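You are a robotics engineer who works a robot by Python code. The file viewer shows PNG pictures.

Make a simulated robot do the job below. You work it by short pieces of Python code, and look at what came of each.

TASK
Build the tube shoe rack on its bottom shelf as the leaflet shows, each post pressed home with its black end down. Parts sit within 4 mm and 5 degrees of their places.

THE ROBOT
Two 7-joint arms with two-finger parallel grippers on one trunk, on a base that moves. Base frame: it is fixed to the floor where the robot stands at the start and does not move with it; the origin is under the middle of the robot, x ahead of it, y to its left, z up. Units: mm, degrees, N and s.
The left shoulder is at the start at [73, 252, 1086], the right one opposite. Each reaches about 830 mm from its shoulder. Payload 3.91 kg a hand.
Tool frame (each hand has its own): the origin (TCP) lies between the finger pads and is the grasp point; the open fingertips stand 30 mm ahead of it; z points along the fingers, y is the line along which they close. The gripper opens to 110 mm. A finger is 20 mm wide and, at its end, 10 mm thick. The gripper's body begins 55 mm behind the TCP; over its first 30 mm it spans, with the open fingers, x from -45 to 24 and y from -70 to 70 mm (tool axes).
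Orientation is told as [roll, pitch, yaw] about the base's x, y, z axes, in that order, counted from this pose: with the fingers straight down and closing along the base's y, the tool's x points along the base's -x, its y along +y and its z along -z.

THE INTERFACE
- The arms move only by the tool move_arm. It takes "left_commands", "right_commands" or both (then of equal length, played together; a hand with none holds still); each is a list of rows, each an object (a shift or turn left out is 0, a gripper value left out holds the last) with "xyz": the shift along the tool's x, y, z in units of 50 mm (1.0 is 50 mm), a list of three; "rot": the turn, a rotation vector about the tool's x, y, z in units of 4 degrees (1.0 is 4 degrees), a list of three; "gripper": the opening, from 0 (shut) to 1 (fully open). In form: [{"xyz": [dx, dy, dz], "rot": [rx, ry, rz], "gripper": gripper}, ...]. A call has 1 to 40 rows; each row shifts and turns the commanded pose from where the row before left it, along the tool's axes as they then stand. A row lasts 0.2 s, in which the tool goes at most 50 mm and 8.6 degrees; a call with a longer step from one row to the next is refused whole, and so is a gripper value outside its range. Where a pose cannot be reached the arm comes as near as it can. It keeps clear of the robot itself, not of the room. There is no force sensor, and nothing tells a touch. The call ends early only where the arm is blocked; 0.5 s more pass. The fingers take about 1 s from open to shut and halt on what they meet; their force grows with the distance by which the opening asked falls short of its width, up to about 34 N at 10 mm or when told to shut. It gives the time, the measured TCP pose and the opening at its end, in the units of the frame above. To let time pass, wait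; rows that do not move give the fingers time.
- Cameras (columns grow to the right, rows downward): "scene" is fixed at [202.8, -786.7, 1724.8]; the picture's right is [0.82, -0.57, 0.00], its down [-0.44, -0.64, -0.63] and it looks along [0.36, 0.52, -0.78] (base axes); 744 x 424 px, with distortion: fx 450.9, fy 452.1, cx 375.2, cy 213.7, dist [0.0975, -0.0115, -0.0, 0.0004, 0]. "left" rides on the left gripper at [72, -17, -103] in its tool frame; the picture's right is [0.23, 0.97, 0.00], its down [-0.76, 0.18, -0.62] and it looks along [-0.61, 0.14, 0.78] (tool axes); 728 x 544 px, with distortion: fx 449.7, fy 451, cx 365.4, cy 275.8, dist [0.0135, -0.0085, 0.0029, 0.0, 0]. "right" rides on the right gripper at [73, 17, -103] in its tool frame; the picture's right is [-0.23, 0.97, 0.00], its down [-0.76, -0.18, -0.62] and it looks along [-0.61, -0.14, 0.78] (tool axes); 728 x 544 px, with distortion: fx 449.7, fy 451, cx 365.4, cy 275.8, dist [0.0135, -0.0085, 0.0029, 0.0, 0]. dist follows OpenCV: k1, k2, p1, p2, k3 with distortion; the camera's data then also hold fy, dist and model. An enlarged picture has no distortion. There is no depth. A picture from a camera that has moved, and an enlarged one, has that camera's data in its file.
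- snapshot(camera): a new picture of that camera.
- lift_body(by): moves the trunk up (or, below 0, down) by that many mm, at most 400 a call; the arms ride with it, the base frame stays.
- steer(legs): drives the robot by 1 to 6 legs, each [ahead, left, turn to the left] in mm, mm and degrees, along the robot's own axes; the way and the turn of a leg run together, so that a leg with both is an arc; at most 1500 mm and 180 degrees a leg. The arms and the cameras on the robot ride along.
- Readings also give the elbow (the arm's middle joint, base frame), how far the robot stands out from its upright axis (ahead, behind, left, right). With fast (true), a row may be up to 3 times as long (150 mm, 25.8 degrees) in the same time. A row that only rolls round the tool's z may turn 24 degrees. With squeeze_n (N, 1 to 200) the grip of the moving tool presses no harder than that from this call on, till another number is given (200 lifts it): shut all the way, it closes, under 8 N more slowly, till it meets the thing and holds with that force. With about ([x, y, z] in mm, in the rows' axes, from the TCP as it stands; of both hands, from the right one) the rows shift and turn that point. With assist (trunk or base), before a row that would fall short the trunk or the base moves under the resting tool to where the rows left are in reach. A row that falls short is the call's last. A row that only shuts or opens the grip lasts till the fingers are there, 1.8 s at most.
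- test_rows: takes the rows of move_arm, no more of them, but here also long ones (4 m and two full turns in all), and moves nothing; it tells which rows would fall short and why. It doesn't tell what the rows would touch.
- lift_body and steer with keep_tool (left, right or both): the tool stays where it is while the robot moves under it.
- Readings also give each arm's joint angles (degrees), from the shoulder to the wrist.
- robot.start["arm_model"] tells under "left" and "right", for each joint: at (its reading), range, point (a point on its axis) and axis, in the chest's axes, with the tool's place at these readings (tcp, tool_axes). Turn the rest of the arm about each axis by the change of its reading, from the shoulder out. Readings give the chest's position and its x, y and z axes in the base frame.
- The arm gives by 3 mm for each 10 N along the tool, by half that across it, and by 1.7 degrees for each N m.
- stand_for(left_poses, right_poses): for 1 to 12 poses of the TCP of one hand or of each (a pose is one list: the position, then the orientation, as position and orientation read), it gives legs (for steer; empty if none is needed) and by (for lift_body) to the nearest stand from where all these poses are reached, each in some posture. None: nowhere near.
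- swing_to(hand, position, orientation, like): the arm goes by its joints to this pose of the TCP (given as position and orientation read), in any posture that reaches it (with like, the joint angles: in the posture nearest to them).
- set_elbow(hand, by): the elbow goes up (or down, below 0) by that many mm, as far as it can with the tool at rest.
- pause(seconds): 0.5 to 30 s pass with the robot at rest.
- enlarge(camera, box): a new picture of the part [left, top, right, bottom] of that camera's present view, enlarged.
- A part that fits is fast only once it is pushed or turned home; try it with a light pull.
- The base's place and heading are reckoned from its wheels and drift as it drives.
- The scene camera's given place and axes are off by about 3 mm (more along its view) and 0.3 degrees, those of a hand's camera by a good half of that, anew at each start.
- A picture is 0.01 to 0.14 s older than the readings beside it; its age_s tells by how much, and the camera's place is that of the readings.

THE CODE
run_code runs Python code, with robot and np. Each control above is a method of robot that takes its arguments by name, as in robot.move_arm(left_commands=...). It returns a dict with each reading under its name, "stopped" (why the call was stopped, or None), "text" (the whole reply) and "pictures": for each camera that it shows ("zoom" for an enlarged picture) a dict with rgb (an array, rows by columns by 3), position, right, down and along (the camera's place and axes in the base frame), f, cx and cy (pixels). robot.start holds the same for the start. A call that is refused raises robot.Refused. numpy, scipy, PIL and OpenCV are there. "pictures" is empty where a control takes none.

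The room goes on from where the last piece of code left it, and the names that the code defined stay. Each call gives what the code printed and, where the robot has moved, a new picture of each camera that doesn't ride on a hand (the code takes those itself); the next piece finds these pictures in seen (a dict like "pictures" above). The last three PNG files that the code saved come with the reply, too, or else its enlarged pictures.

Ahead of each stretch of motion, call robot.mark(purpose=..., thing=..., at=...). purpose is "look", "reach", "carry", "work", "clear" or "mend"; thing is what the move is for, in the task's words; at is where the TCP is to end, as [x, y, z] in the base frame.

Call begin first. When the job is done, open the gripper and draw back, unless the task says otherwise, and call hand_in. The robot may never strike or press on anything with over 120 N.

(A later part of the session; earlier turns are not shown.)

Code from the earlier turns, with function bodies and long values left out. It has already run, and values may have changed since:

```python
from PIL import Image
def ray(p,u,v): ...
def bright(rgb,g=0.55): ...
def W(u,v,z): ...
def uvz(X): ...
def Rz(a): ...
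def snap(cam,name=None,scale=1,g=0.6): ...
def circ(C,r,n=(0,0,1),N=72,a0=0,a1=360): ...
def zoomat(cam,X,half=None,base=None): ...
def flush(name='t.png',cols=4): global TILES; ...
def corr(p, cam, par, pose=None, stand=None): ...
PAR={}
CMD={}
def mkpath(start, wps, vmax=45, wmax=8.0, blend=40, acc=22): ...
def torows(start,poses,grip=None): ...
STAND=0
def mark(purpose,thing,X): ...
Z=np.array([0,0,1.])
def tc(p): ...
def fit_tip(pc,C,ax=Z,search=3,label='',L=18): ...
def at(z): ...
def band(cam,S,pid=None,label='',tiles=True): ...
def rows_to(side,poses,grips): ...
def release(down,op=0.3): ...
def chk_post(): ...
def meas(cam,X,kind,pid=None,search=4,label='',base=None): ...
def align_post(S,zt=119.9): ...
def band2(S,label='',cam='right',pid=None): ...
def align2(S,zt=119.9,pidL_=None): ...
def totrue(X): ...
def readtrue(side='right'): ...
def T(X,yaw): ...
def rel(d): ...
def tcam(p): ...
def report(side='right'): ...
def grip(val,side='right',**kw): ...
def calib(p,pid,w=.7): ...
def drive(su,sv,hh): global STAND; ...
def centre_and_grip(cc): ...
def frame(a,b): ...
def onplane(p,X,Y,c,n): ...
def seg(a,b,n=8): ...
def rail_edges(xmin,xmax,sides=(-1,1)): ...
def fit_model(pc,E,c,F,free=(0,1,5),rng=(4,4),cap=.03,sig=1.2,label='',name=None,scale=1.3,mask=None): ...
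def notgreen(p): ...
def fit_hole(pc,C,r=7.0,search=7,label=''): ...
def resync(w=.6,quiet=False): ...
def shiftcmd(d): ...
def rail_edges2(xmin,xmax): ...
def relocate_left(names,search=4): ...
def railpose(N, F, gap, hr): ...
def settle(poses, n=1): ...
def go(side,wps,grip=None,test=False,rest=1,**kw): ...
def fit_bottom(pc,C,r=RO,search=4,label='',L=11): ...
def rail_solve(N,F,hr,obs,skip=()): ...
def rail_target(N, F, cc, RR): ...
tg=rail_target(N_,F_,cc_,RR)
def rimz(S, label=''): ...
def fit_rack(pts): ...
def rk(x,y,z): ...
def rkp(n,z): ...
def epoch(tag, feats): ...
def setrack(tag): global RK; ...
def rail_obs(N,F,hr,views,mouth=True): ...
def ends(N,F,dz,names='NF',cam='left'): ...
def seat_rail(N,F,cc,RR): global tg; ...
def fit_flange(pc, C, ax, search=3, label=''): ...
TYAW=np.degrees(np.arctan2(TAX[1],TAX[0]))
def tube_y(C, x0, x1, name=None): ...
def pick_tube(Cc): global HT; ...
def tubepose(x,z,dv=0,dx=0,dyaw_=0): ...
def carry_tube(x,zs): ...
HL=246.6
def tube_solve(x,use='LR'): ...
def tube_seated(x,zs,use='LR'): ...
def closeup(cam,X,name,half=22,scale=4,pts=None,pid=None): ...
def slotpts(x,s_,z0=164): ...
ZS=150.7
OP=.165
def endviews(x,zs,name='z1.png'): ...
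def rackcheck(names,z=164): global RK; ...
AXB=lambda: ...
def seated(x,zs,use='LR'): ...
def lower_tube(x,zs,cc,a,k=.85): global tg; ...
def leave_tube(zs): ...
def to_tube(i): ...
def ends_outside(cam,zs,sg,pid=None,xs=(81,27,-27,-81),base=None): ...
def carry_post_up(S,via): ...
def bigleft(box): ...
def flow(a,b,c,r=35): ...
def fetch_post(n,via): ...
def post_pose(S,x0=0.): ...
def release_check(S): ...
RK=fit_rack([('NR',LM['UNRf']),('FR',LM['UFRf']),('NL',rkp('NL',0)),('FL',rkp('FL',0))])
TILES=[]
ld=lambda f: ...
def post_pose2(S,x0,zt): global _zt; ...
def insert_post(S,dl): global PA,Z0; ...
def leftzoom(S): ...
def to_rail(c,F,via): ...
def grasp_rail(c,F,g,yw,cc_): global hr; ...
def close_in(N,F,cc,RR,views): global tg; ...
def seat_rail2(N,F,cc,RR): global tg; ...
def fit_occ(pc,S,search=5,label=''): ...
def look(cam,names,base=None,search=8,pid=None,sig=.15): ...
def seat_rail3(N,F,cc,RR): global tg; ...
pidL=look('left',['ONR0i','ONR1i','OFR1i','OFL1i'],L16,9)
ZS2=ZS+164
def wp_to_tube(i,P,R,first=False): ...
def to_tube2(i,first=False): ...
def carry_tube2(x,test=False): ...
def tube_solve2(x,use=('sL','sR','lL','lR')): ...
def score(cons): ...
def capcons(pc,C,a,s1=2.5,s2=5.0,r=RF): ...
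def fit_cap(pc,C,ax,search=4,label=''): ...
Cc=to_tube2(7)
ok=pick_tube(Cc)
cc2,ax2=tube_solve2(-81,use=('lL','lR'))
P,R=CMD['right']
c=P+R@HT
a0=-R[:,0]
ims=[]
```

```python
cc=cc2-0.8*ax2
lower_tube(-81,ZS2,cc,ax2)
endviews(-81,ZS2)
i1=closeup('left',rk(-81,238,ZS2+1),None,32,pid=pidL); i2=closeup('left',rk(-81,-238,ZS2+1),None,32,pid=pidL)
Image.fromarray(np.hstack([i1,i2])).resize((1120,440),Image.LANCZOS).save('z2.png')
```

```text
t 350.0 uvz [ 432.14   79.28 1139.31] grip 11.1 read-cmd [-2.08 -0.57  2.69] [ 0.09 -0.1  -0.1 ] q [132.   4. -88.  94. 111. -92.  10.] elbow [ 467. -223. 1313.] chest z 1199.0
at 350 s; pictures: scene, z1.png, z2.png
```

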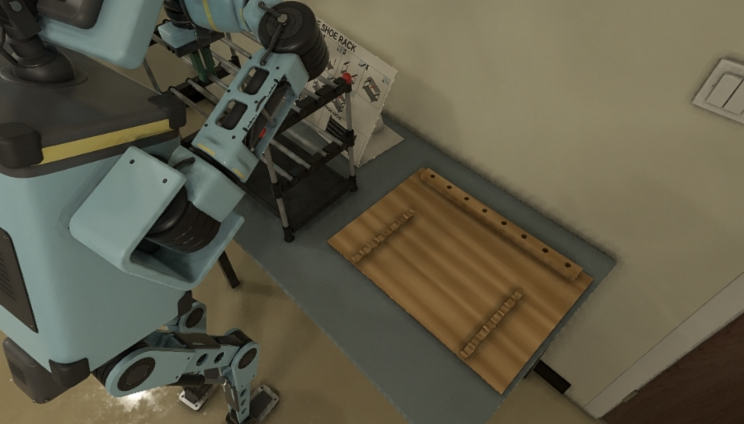

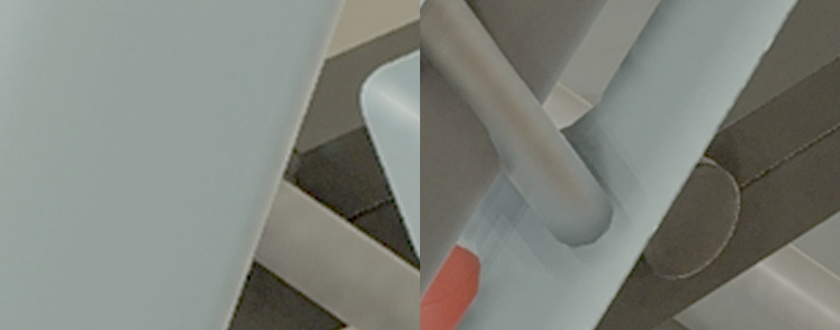

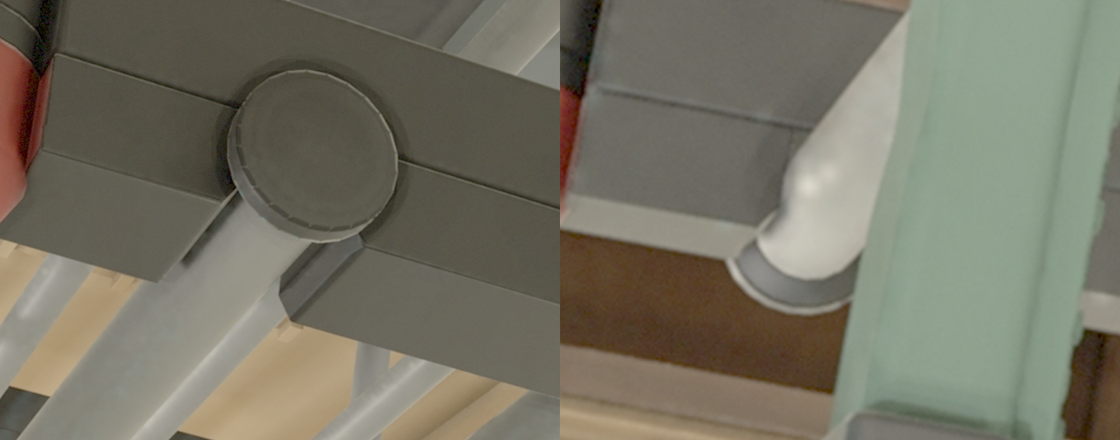

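```python
end=W(470,-400,1195)
mark('clear','tube',end)
P,R=tg(ZS2-2)
wp=[(np.r_[P[:2],1200.],R),T(W(450,-130,1198),TYAW),T(end,TYAW)]
pz=settle(mkpath((P,R),wp,blend=30,acc=8),1)
poses=[(P,R),(P,R)]+pz
gr=[0,OP]+[OP if p_[2]<1190 and uvz(p_)[1]>0 else None for p_,_ in pz]
k=0
for i,g_ in enumerate(gr):
    if g_ is None: k+=1; gr[i]=min(1.,OP+k*0.17)
for (p_,_),g_ in zip(poses,gr): print(np.round(uvz(p_),1),round(g_,2))
print(robot.test_rows(right_commands=torows(CMD['right'],poses,gr))['text'])
```

```text
[ 432.1   79.3 1143.3] 0
[ 432.1   79.3 1143.3] 0.17
[ 432.1   79.3 1147.9] 0.17
[ 432.1   79.3 1160. ] 0.17
[ 432.2   78.7 1179.1] 0.17
[ 433.1   68.3 1195.9] 0.34
[ 435.7   37.6 1199.6] 0.51
[ 439.3   -4.6 1199.2] 0.68
[ 442.9  -47.1 1198.8] 0.85
[ 446.5  -89.5 1198.4] 1.0
[ 450.1 -132.  1198. ] 1.0
[ 453.3 -174.5 1197.5] 1.0
[ 456.4 -217.  1197. ] 1.0
[ 459.6 -259.5 1196.6] 1.0
[ 462.7 -301.8 1196.1] 1.0
[ 465.3 -336.5 1195.7] 1.0
[ 467.3 -363.7 1195.4] 1.0
[ 468.8 -383.4 1195.2] 1.0
[ 469.7 -395.5 1195.1] 1.0
[ 470. -400. 1195.] 1.0
[ 470. -400. 1195.] 1.0
every row is in reach
at 350 s; pictures: scene
```

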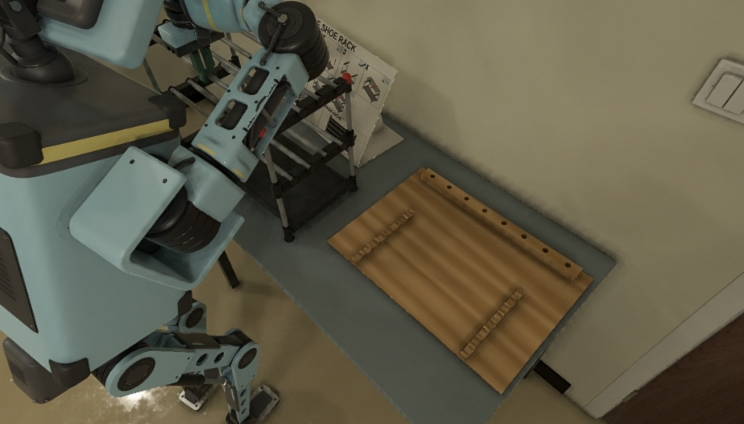

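```python
rows_to('right',poses,gr); report(); report('left')
ims=[]
for x in (81,27,-27,-81):
    ims.append(np.vstack([closeup('scene',rk(x,238,ZS2+1),None,32),closeup('scene',rk(x,-238,ZS2+1),None,32)]))
Image.fromarray(np.hstack(ims)).resize((1400,550),Image.LANCZOS).save('z1.png')
z=robot.enlarge(camera='scene',box=[110,0,420,260])['pictures']['zoom']['rgb']; Image.fromarray(bright(z,.42)).save('z2.png')
Image.fromarray(bright(snap('left')['rgb'],.42)).save('l.png')
```

```text
t 354.9 uvz [ 470. -400. 1195.] grip 109.6 read-cmd [-3.81  0.99 -2.6 ] [-0.15  0.28  0.08] q [ 152.   82.  -98.  120.  113. -115.  -36.] elbow [ 288. -599. 1243.] chest z 1200.4
t 354.9 uvz [ 381.53  421.34 1218.  ] grip 109.7 read-cmd [-0.29  0.44 -0.6 ] [-0.12  0.04 -0.01] q [ 102.   76.  -47.   95.  126. -108.  -56.] elbow [ 105.  533. 1197.] chest z 1200.4
at 355 s; pictures: scene, z1.png, z2.png, l.png
```

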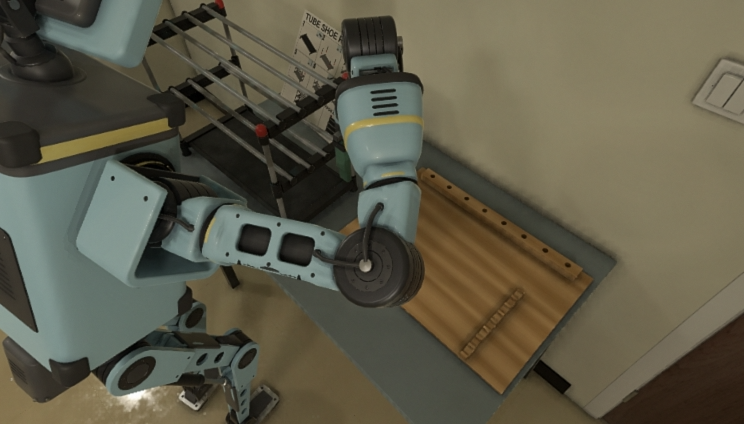

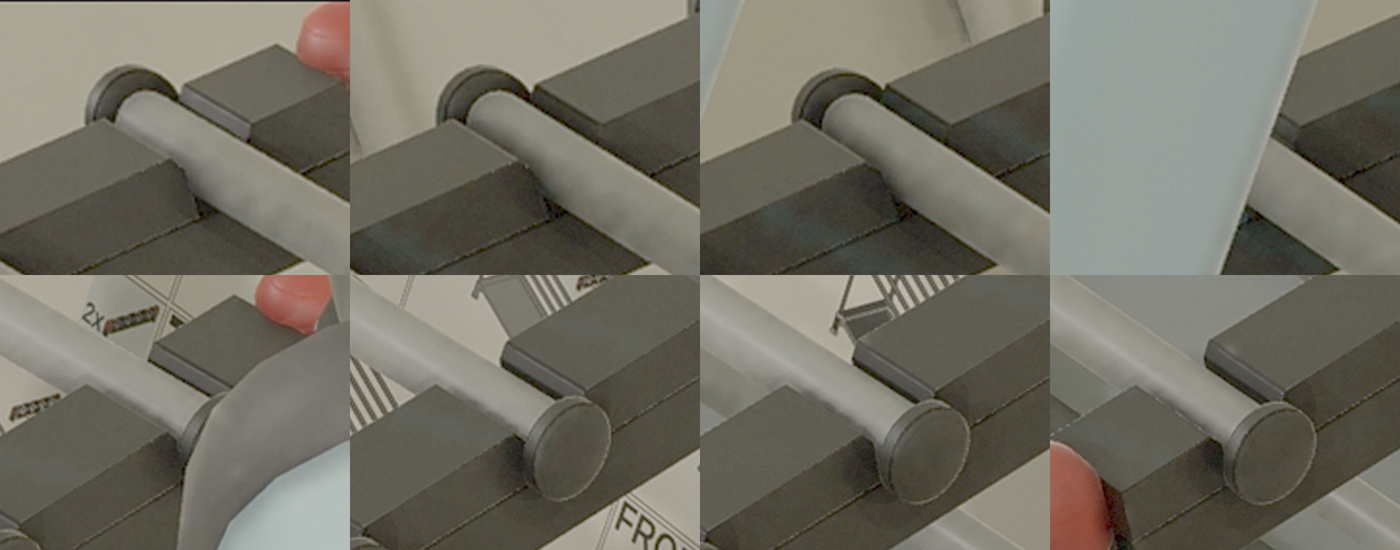

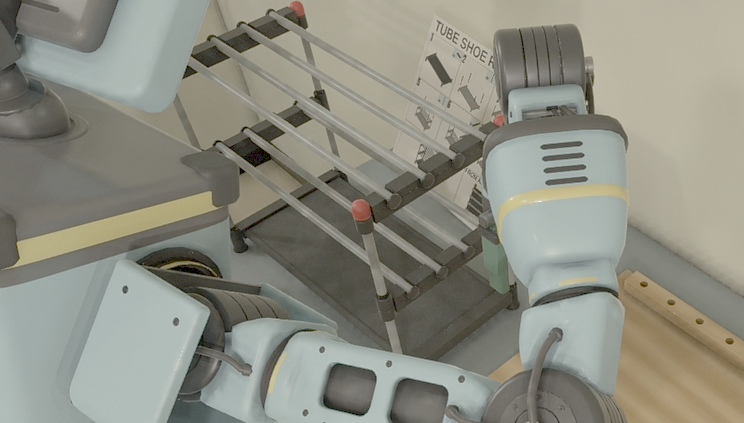

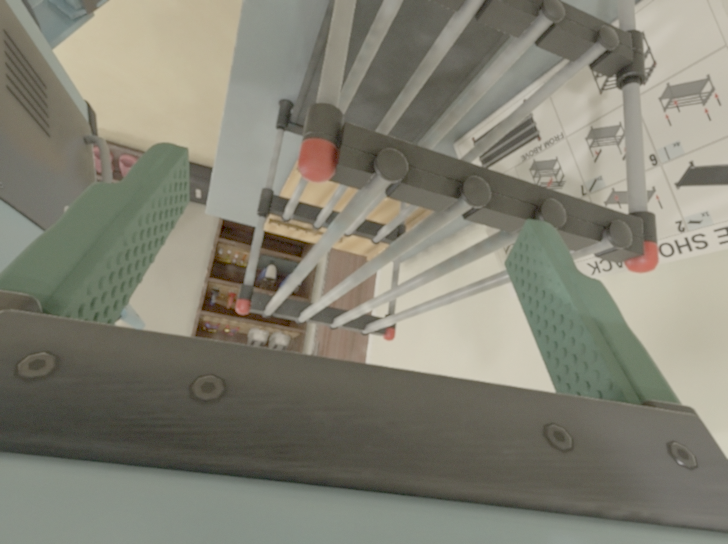

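```python
bs=corr(snap('scene'),'scene',PAR); bl=corr(snap('left'),'left',PAR,pidL,STAND)
AX=Rz(RK[2])@[0,1,0]
def endfit(cam,x,zs,sg):
    C=rk(x,sg*HL,zs); a=sg*AX
    if cam=='scene': pc=corr(zoomat('scene',C,base=bs),'scene',PAR)
    else:
        Cr=rkp('NL',284); pc=corr(zoomat('left',Cr+8*Z,base=bl,half=90),'left',PAR,pidL,STAND); ub,q=fit_bottom(pc,Cr,search=4); TILES.pop()
        o_,d_=ray(pc,*ub); e_=Cr-o_; sh=e_-d_*(e_@d_); pc=corr(zoomat('left',C,base=bl,half=90),'left',PAR,pidL,STAND); pc['position']=pc['position']+sh
    uv,q=fit_cap(pc,C,a,4,f'{cam[0]} {x} {zs:.0f}'); o_,d_=ray(pc,*uv); e_=C-o_; off=-(e_-d_*(e_@d_))
    print(cam,x,zs,'off',np.round(Rz(-RK[2])@off,1),round(q,2))
for zs in (ZS2,ZS):
    for x in (81,27,-27,-81):
        for cam,sg in (('scene',-1),('left',1)):
            try: endfit(cam,x,zs,sg)
            except Exception as e: print(cam,x,zs,'n/a',str(e)[:60])
flush()
ims=[closeup('scene',rkp('NR',305),None,40),closeup('scene',rkp('NR',140),None,40),closeup('scene',rkp('FL',305),None,40),closeup('scene',rkp('FL',140),None,40)]
ims2=[closeup('left',rkp('NL',305),None,40,pid=pidL),closeup('left',rkp('FL',305),None,40,pid=pidL),closeup('left',rkp('FL',140),None,40,pid=pidL),closeup('left',rkp('FR',305),None,40,pid=pidL)]
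Image.fromarray(np.vstack([np.hstack(ims),np.hstack(ims2)])).resize((1400,550),Image.LANCZOS).save('z1.png')
```

```text
scene 81 314.7 off [ 3.1 -0.5  2.4] 2.22
left 81 314.7 off [ 0.8  1.  -0.3] 2.78
scene 27 314.7 off [-1.1  0.4 -0.5] 2.76
left 27 314.7 off [ 0.5  0.8 -0.6] 2.05
scene -27 314.7 off [-0.1 -0.7 -0.8] 2.72
left -27 314.7 off [-0.2 -0.  -0.1] 2.77
scene -81 314.7 off [-0.7 -0.3 -0.8] 2.69
left -81 314.7 off [-0.9  0.  -0.5] 2.68
scene 81 150.7 off [1.5 1.3 2.1] 2.17
left 81 150.7 off [-0.5 -0.9  0.3] 2.77
scene 27 150.7 off [0.1 0.7 0.6] 2.75
left 27 150.7 off [ 0.5  0.8 -0.3] 2.63
scene -27 150.7 off [-0.5 -0.8 -1. ] 2.89
left -27 150.7 off [-0.3  0.8 -0.7] 1.89
scene -81 150.7 off [-0.  -0.1 -0.1] 3.11
left -81 150.7 off [-0.6 -2.8  1.9] 0.67
at 355 s; pictures: t.png, z1.png
```

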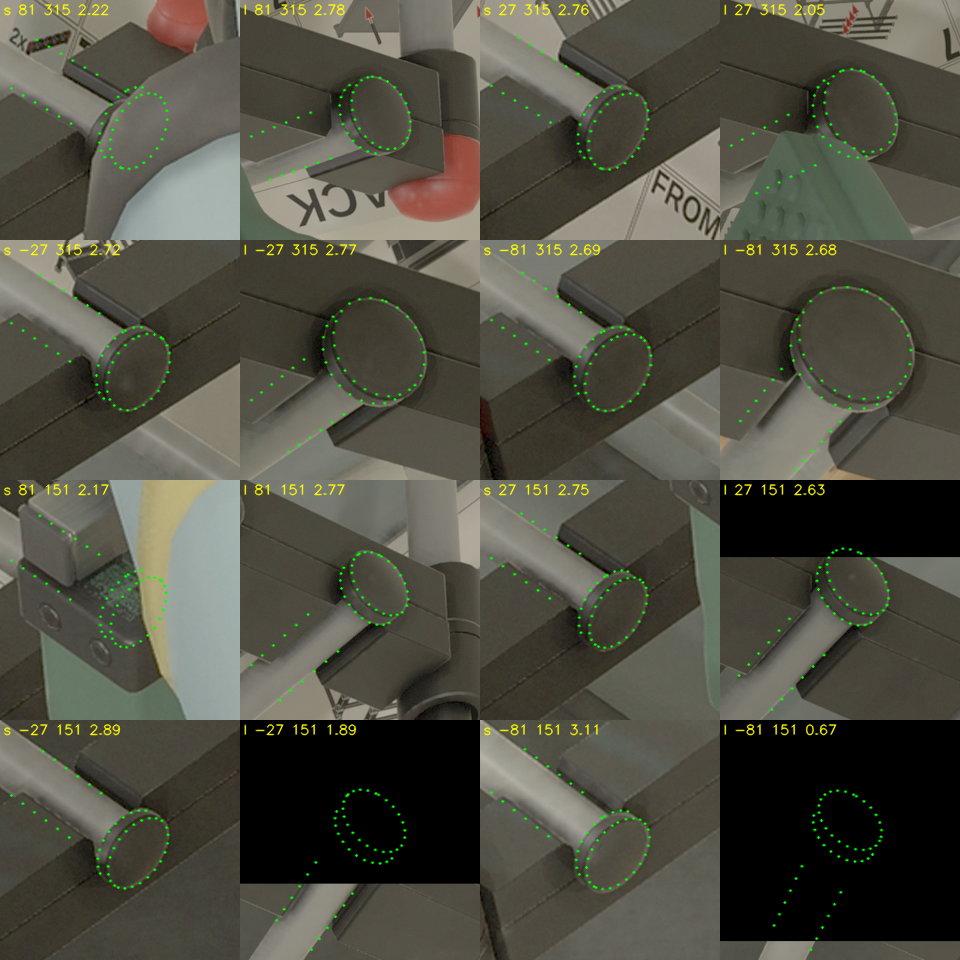

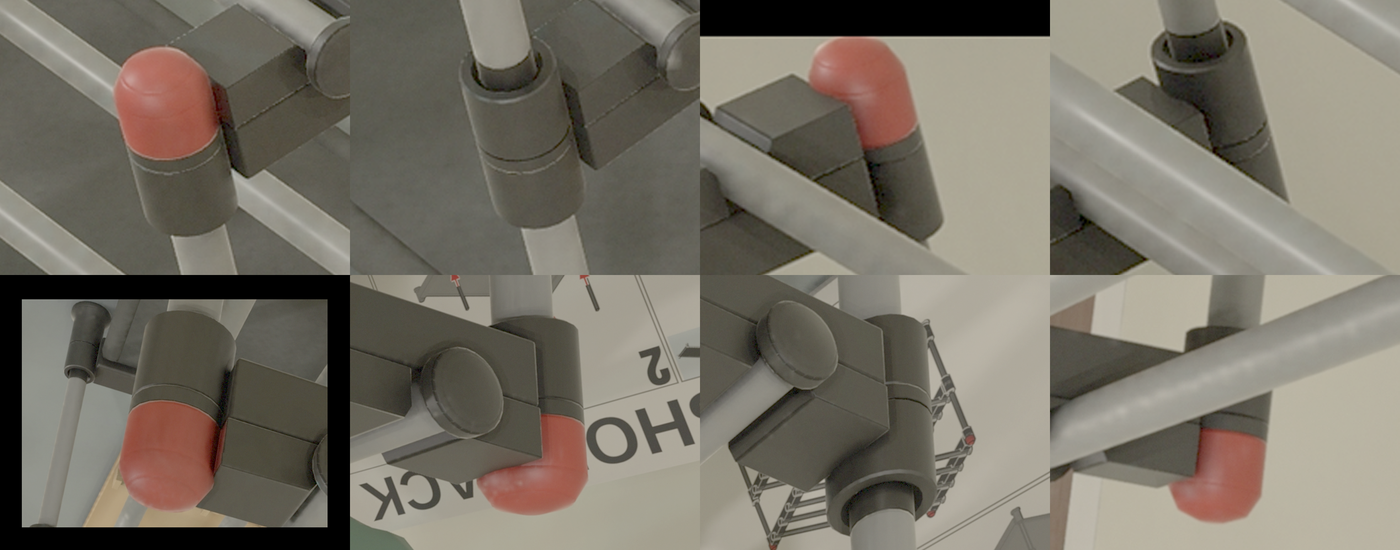

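Request:
hand_in()

```text
Handed in.
```

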